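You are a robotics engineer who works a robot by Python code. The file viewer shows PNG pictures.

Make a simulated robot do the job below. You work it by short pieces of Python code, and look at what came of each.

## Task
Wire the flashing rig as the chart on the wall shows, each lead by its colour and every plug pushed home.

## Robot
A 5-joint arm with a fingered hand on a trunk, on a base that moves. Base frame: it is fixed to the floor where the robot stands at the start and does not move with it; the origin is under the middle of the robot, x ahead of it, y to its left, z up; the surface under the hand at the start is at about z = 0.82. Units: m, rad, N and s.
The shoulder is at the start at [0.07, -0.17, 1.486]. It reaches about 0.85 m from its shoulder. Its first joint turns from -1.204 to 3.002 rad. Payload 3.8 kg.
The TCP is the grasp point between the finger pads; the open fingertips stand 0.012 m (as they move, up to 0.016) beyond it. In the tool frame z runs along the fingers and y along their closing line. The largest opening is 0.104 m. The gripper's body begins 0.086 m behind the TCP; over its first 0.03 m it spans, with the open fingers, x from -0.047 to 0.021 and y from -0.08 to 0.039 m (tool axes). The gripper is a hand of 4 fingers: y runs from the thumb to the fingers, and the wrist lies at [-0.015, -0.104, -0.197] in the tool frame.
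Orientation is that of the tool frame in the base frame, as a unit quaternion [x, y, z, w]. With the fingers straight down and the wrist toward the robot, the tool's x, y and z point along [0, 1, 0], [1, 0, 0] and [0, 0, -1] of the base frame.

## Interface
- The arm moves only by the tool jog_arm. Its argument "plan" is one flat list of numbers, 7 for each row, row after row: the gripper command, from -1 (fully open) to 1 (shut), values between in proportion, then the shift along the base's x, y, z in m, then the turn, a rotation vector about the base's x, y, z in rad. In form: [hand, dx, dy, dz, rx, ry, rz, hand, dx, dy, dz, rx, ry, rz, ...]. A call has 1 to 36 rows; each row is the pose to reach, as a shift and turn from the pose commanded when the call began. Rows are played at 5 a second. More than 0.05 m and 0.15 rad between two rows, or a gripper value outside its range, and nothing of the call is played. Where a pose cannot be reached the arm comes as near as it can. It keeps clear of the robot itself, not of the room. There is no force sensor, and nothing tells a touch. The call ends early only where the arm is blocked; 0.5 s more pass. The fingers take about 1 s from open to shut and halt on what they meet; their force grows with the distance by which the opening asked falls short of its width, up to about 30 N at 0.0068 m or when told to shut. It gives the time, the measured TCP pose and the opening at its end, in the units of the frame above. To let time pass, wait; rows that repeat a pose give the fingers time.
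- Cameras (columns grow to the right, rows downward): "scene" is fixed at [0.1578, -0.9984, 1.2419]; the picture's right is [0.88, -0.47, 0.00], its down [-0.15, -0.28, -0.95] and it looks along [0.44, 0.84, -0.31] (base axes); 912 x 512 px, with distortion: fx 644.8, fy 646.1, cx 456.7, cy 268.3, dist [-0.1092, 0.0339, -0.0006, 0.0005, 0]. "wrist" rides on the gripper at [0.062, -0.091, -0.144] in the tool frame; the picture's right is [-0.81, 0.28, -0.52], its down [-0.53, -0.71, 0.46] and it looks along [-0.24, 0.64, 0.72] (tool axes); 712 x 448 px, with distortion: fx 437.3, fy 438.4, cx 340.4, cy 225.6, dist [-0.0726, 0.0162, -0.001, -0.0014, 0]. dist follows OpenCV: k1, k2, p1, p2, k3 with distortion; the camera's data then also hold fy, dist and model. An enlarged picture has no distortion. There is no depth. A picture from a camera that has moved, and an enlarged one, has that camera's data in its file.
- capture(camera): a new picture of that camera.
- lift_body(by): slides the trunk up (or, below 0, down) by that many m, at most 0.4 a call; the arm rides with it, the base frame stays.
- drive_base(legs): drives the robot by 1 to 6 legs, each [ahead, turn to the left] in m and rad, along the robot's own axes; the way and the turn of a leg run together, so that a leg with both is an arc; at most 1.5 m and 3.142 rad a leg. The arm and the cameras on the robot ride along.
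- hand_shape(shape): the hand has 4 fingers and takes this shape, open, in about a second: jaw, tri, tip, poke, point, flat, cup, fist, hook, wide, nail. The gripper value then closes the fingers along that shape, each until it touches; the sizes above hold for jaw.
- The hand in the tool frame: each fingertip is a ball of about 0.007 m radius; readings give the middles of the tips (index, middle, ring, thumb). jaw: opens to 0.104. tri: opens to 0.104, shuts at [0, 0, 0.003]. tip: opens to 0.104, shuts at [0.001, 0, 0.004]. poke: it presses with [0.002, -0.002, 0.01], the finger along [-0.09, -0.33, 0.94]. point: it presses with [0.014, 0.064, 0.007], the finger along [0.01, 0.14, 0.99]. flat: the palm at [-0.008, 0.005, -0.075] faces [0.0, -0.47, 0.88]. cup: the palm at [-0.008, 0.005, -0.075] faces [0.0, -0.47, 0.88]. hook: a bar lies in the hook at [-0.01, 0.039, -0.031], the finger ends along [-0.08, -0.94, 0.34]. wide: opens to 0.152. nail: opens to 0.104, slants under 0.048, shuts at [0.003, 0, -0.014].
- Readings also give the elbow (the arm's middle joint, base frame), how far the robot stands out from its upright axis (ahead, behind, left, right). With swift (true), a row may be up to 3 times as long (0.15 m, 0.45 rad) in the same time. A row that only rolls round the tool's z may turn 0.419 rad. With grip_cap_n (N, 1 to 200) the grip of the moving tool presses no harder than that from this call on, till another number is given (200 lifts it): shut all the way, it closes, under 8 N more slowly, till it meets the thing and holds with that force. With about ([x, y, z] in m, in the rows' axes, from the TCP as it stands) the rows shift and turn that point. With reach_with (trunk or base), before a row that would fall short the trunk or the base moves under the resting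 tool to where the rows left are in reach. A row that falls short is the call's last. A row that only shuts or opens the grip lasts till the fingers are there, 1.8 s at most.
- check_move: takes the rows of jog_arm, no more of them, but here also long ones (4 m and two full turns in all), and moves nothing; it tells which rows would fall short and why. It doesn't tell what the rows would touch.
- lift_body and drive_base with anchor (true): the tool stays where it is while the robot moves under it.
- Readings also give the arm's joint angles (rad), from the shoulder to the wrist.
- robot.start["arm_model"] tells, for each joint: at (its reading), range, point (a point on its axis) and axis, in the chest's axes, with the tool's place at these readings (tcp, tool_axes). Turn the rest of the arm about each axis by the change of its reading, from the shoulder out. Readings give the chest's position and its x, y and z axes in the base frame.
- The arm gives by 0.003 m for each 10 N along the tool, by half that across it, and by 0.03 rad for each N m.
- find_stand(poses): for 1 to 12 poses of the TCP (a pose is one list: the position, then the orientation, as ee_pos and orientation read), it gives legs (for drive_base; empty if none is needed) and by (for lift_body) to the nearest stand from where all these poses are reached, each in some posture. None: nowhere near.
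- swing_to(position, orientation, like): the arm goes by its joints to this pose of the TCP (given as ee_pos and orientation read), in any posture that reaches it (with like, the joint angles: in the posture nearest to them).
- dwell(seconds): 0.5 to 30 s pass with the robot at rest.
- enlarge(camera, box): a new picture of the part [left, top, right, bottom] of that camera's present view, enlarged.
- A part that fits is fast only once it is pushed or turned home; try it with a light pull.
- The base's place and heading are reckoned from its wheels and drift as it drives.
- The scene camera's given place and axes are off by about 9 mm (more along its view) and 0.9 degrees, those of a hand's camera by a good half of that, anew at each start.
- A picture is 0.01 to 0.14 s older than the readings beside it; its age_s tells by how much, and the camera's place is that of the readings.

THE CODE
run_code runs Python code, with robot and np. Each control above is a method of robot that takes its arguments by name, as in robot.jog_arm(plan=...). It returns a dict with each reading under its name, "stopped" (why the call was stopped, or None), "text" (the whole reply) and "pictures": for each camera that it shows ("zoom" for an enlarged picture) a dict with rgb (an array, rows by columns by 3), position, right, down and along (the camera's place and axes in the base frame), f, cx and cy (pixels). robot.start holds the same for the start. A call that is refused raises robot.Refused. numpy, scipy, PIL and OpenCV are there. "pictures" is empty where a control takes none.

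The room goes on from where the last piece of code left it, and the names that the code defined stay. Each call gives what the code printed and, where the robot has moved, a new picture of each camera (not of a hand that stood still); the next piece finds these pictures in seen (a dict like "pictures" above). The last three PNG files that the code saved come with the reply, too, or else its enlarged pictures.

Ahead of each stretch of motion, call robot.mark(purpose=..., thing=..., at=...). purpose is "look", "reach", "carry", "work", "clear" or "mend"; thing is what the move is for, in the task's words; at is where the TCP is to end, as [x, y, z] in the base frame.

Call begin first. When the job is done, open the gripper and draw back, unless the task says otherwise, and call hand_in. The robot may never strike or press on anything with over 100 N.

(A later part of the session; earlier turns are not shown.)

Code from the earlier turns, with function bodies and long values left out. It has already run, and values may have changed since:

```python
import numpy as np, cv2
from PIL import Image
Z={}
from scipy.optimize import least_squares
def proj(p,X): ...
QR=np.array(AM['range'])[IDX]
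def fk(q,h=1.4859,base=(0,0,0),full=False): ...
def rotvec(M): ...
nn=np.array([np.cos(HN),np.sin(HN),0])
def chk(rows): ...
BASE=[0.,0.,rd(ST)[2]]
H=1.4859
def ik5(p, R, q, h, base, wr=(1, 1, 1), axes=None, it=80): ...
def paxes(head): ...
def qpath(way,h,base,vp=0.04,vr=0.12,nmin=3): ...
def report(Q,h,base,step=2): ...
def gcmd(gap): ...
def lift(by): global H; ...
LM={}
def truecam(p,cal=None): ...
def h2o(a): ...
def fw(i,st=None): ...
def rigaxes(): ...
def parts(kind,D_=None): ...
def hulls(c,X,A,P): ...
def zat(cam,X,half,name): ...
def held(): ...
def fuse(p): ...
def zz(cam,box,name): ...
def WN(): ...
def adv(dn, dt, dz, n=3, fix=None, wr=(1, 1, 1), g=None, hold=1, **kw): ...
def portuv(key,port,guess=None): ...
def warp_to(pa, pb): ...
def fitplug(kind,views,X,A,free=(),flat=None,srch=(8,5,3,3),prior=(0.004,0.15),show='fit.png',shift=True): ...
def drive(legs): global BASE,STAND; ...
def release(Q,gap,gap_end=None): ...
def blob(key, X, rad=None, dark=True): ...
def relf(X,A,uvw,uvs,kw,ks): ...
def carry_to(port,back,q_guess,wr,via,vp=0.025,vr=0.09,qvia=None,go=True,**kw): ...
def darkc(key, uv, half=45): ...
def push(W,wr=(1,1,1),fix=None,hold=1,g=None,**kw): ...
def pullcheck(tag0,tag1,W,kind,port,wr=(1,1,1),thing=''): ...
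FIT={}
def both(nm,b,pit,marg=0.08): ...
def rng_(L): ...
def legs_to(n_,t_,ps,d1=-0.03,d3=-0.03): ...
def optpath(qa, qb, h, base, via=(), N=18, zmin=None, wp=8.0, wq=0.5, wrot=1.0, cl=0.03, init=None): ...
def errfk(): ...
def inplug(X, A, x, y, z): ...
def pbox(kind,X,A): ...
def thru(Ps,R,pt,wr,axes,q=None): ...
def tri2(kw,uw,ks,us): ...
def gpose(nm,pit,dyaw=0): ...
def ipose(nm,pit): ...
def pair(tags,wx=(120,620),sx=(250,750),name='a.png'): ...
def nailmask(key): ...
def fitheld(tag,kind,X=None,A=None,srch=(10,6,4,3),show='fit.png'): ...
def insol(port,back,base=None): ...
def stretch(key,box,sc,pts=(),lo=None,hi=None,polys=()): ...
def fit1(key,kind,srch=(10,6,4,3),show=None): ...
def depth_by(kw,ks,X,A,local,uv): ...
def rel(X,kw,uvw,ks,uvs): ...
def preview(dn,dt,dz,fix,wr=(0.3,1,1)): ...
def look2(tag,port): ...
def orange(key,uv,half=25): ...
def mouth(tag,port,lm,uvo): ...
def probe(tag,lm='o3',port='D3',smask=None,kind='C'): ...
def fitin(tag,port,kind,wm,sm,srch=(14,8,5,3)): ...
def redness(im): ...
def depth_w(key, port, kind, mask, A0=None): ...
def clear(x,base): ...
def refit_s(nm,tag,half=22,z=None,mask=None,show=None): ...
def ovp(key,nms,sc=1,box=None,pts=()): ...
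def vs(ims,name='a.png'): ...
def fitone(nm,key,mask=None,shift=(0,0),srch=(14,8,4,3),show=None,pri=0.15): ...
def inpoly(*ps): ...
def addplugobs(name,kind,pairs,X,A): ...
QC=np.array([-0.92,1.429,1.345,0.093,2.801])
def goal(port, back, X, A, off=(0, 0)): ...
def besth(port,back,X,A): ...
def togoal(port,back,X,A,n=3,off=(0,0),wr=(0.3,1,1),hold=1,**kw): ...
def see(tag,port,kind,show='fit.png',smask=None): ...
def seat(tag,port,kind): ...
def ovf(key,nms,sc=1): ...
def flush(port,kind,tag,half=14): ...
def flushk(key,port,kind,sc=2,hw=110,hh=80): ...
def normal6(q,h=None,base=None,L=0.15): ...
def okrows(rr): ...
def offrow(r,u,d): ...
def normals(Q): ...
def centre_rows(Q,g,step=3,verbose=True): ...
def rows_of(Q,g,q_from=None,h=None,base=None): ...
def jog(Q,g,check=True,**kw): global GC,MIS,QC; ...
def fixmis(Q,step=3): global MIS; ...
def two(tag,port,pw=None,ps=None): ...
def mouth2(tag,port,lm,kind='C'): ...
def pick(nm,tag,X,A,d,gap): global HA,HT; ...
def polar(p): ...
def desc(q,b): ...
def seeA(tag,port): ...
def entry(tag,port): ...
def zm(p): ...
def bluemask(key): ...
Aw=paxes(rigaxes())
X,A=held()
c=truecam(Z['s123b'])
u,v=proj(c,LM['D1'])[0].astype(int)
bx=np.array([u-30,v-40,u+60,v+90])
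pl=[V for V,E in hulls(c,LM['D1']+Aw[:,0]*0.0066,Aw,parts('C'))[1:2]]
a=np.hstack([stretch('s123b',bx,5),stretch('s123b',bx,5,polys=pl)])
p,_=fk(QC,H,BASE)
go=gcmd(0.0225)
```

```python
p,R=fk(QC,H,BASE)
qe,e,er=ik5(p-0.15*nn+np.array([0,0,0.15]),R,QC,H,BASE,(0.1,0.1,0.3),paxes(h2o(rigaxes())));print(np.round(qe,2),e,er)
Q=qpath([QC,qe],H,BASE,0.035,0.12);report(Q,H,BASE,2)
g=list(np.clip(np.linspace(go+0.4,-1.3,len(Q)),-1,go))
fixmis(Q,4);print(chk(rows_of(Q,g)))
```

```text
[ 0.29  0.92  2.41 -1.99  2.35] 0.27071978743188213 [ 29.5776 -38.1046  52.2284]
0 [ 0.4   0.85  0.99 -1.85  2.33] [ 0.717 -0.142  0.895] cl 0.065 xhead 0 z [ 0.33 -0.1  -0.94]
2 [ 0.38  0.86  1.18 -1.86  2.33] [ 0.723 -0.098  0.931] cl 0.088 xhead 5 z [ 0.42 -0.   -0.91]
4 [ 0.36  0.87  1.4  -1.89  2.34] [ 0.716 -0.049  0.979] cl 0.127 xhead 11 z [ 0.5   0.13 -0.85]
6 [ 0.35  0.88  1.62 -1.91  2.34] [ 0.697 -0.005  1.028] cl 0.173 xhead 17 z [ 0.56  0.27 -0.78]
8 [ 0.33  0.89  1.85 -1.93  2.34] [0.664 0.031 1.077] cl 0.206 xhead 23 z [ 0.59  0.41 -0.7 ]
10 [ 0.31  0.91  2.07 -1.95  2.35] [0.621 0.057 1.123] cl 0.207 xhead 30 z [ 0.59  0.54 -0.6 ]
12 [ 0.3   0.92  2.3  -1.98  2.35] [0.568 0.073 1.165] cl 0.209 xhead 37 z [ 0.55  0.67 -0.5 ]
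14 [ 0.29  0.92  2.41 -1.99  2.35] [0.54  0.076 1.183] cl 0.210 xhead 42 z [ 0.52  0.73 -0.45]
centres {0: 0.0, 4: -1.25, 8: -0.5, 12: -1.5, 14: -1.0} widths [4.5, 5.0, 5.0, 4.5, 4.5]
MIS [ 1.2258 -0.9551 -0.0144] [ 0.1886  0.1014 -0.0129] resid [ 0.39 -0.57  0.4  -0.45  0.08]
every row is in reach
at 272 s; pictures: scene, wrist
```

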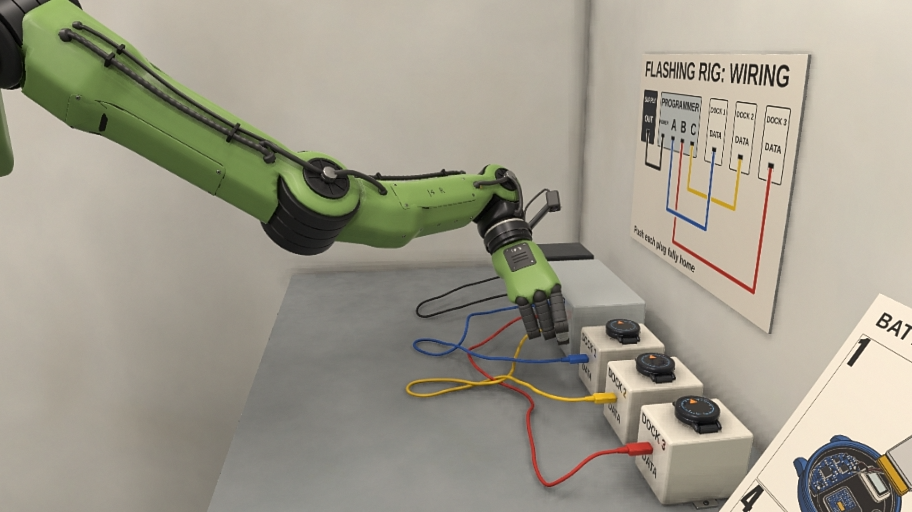

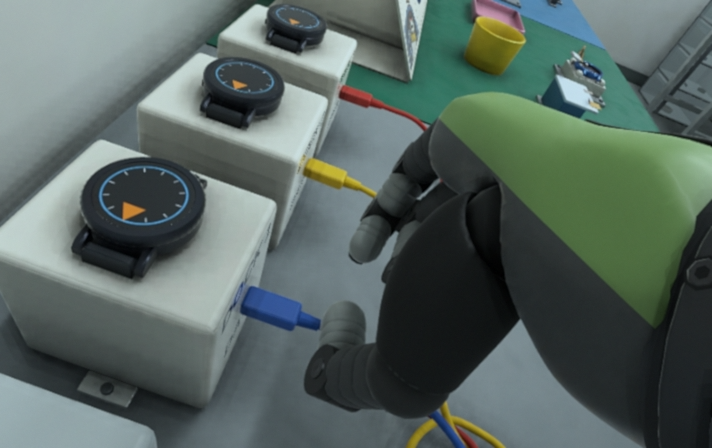

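```python
MIS=np.zeros(6)
p,R=fk(QC,H,BASE);Q=[];q=QC.copy();N=8
s=np.cumsum(np.minimum(1,np.minimum(np.arange(1,N+1),np.arange(N,0,-1))/2.));s=s/s[-1]
for si in s:
    pt=p+si*(-0.12*nn+np.array([0,0,0.13]))
    so=least_squares(lambda x:np.r_[(fk(x,H,BASE)[0]-pt)*100,0.5*rotvec(fk(x,H,BASE)[1]@R.T),0.5*(x-QC),3*max(0,-1.88-x[3])],q,bounds=(QR[:,0]+0.06,QR[:,1]-0.06));q=so.x;Q.append(q)
Q=np.array(Q);report(Q,H,BASE,1)
print([round(float(np.linalg.norm(rotvec(fk(a,H,BASE)[1]@fk(b,H,BASE)[1].T))),3) for a,b in zip(np.r_[[QC],Q[:-1]],Q)])
g=list(np.clip(np.linspace(go+0.2,-1.2,len(Q)),-1,go));print(np.round(g,2))
fixmis(Q,3);print(chk(rows_of(Q,g)))
```

```text
0 [ 0.37  0.86  1.03 -1.9   2.3 ] [ 0.706 -0.151  0.897] cl 0.074 xhead 1 z [ 0.29 -0.14 -0.94]
1 [ 0.1   0.91  1.39 -1.93  2.34] [ 0.689 -0.151  0.916] cl 0.103 xhead 16 z [ 0.43 -0.14 -0.89]
2 [-0.08  0.98  1.62 -1.94  2.4 ] [ 0.672 -0.151  0.934] cl 0.131 xhead 26 z [ 0.52 -0.11 -0.85]
3 [-0.23  1.06  1.8  -1.95  2.47] [ 0.655 -0.151  0.953] cl 0.157 xhead 35 z [ 0.59 -0.07 -0.81]
4 [-0.4   1.16  1.95 -1.95  2.56] [ 0.638 -0.151  0.971] cl 0.174 xhead 44 z [ 0.64 -0.03 -0.77]
5 [-0.6   1.31  2.09 -1.95  2.73] [ 0.621 -0.15   0.99 ] cl 0.185 xhead 54 z [ 0.7   0.03 -0.71]
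6 [-0.86  1.53  2.17 -1.95  2.86] [ 0.607 -0.146  1.002] cl 0.187 xhead 68 z [ 0.73  0.06 -0.69]
7 [-0.86  1.55  2.19 -1.95  2.86] [ 0.603 -0.141  1.003] cl 0.190 xhead 69 z [ 0.72  0.07 -0.69]
[0.045, 0.255, 0.174, 0.143, 0.147, 0.153, 0.241, 0.023]
[ 0.57  0.49  0.21 -0.08 -0.36 -0.64 -0.92 -1.  ]
centres {0: 0.0, 3: -1.5, 6: -1.75, 7: -2.0} widths [4.5, 4.5, 4.0, 4.0]
MIS [ 1.9706 -1.2467  1.8273] [0.1331 0.019  0.0631] resid [ 0.41 -0.3  -0.02 -0.26]
every row is in reach
at 272 s; pictures: scene, wrist
```

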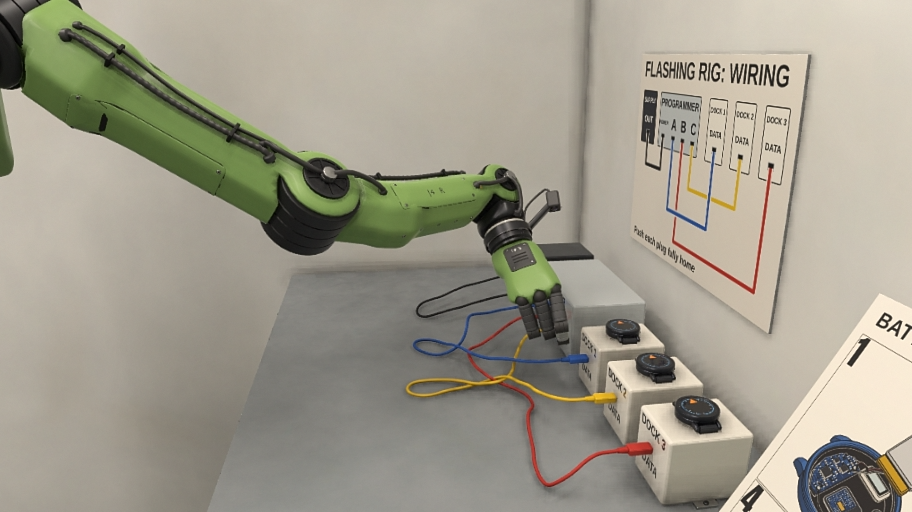

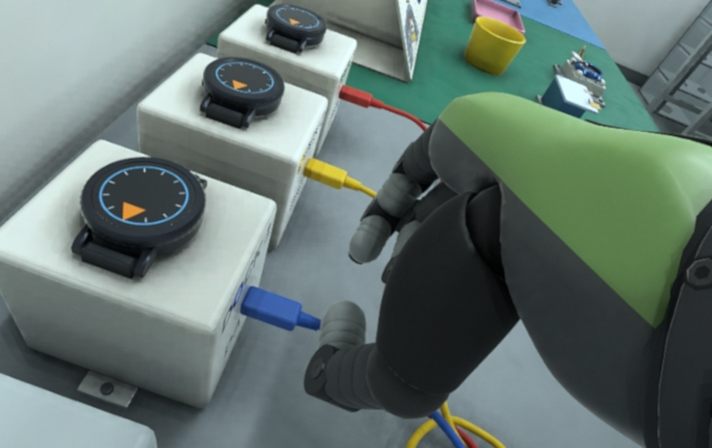

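```python
MIS=np.zeros(6)
qe=np.array([-0.08,0.98,1.60,-1.90,2.40]);Q=qpath([QC,qe],H,BASE,0.035,0.12);report(Q,H,BASE,1)
g=list(np.clip(np.linspace(go+0.3,-1.2,len(Q)),-1,go))
fixmis(Q,3);c_=chk(rows_of(Q,g));print(c_)
robot.mark(purpose='clear',thing='flashing rig',at=[float(v) for v in fk(qe,H,BASE)[0]+np.array([0,0,0.10])])
jog(Q,g)
lift(0.10)
print(list(LM))
```

```text
0 [ 0.37  0.86  1.   -1.85  2.34] [ 0.715 -0.153  0.891] cl 0.065 xhead 1 z [ 0.33 -0.13 -0.94]
1 [ 0.3   0.87  1.08 -1.85  2.34] [ 0.715 -0.156  0.898] cl 0.070 xhead 4 z [ 0.36 -0.13 -0.92]
2 [ 0.21  0.9   1.21 -1.86  2.36] [ 0.712 -0.159  0.908] cl 0.080 xhead 9 z [ 0.42 -0.14 -0.9 ]
3 [ 0.11  0.93  1.34 -1.88  2.37] [ 0.705 -0.158  0.916] cl 0.092 xhead 14 z [ 0.46 -0.13 -0.88]
4 [ 0.02  0.95  1.47 -1.89  2.39] [ 0.694 -0.156  0.923] cl 0.106 xhead 20 z [ 0.5  -0.12 -0.86]
5 [-0.05  0.97  1.56 -1.9   2.4 ] [ 0.684 -0.153  0.927] cl 0.117 xhead 24 z [ 0.51 -0.1  -0.85]
6 [-0.08  0.98  1.6  -1.9   2.4 ] [ 0.678 -0.151  0.929] cl 0.123 xhead 26 z [ 0.52 -0.09 -0.85]
centres {0: -1.5, 3: -0.5, 6: -1.0} widths [7.5, 4.5, 4.5]
MIS [-0.9797 -0.6712  0.224 ] [ 0.2141 -0.0259  0.0798] resid [-0.48  0.43 -0.15]
every row is in reach
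t 273.5 stop None gap 0.0948 ee(nt) [ 0.6782 -0.1514  0.9309] ee-fk mm [0.4 0.  2.1] rot deg [ 0.04 -0.32  0.09] dq [ 0.001  0.004 -0.01   0.012  0.002] dh 0.0020 tips [-0.0001, 0.0565, 0.0024] [0.0006, -0.0563, 0.0023]
t 275.3 stop None gap 0.095 ee(nt) [ 0.6785 -0.1514  1.0305] ee-fk mm [0.7 0.  1.7] rot deg [ 0.18 -0.26  0.01] dq [ 0.003  0.004 -0.013  0.012  0.002] dh 0.0017 tips [0.0008, 0.0581, 0.0018] [0.0001, -0.0601, 0.0012]
['A', 'B', 'C', 'D1', 'D2', 'D3', 'OUT', 'POWER', 'bAr', 'bCr', 'ch1', 'ch2', 'k1r', 'k1t', 'k2r', 'k2t', 'rAr', 'rCr', 'yAr', 'yCr', 'k2u', 'o3', 'sc3', 'bA46', 'yC46', 'o1', 'o2']
at 275 s; pictures: scene, wrist
```

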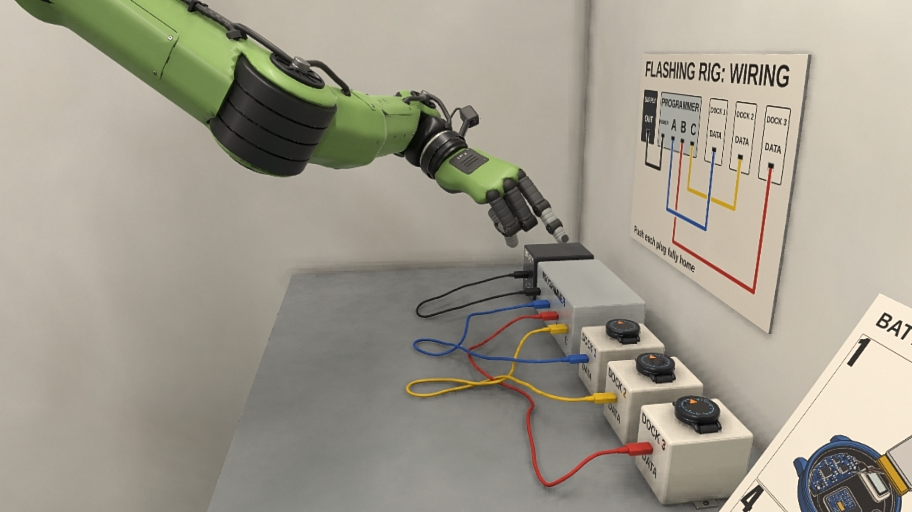

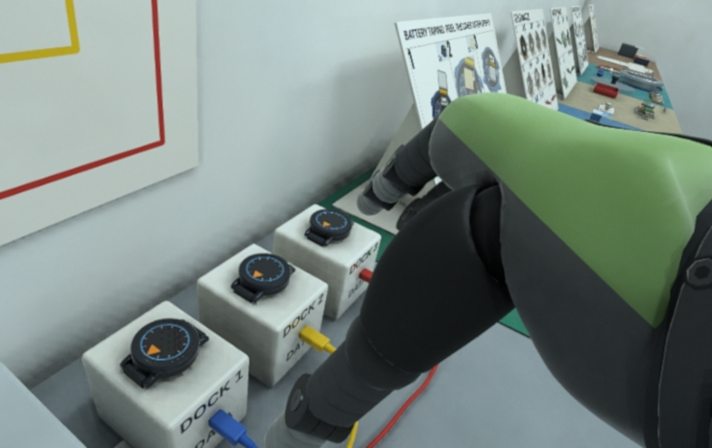

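```python
ims=[]
for port in ('OUT','POWER','A','B','C','D1','D2','D3'):
    tag='f'+port;zat('scene',LM[port]-0.004*nn,12,tag);c=truecam(Z[tag]);u,v=proj(c,LM[port])[0].astype(int)
    im=np.ascontiguousarray(Z[tag]['rgb'][v-110:v+110,u-90:u+70]);im=cv2.resize(im,None,fx=2,fy=2,interpolation=cv2.INTER_CUBIC)
    if port in('OUT','POWER'): im=(255*(im/255.)**0.6).astype(np.uint8)
    cv2.putText(im,port,(5,20),0,0.7,(0,255,0),2);ims.append(im)
Image.fromarray(np.vstack([np.hstack(ims[:4]),np.hstack(ims[4:])])).save('a.png')
r=robot.enlarge(camera='scene',box=[380,230,840,500]);Image.fromarray(r['pictures']['zoom']['rgb']).save('b.png')
r=robot.enlarge(camera='scene',box=[500,45,912,310]);Image.fromarray(r['pictures']['zoom']['rgb']).save('c.png')
```

```text
at 280 s; pictures: a.png, b.png, c.png
```

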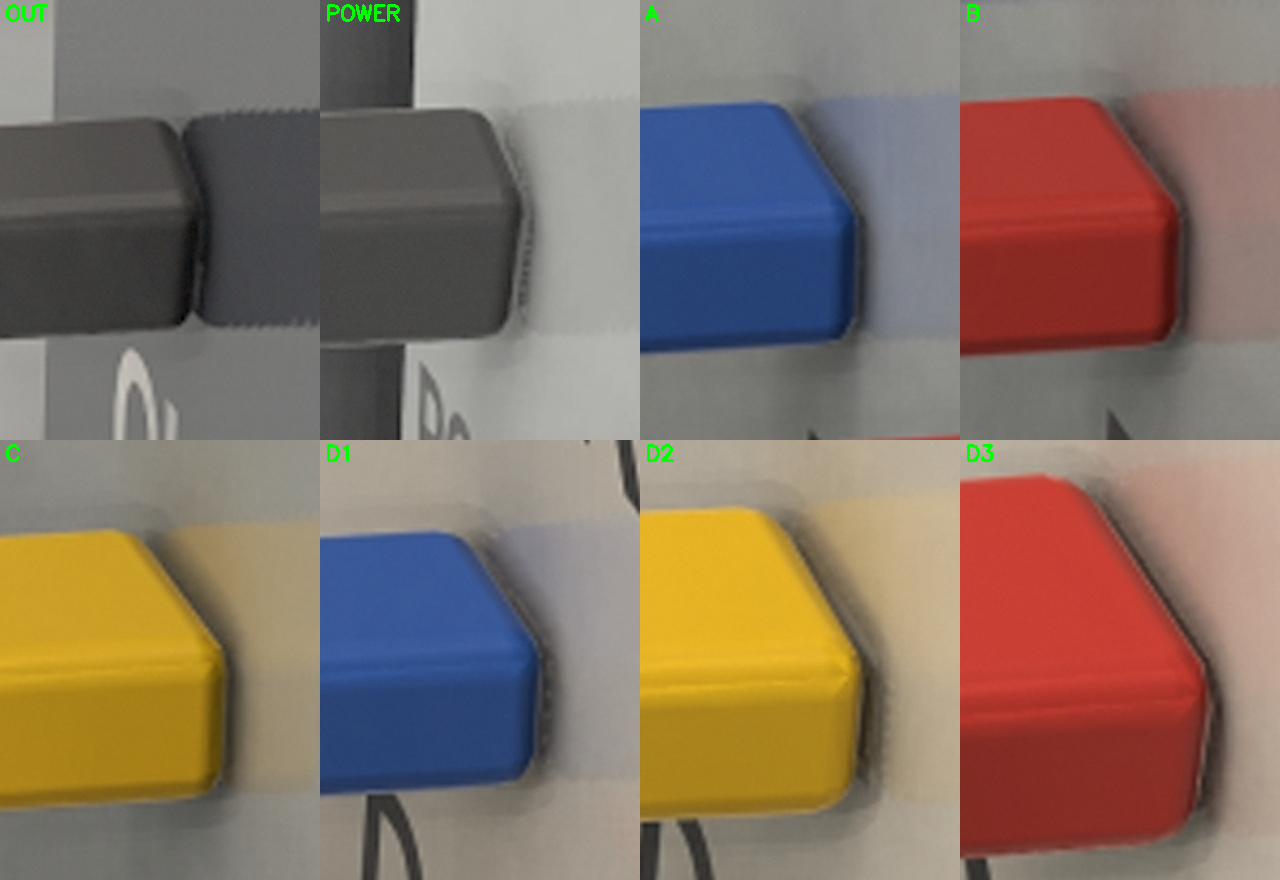

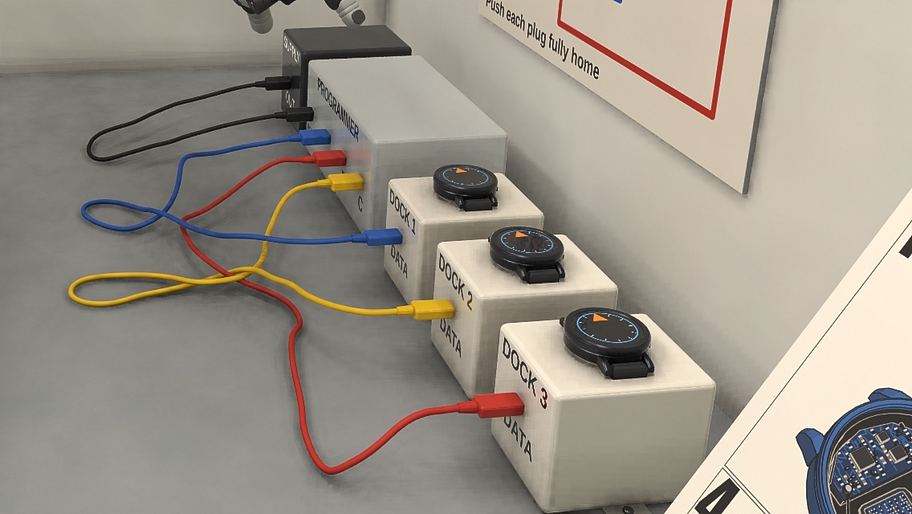

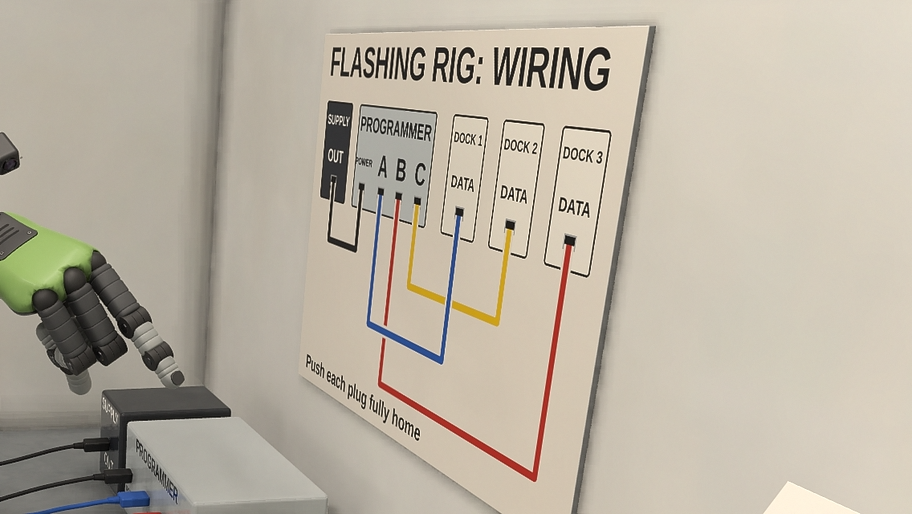

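Request:
hand_in()

```text
Handed in.
```

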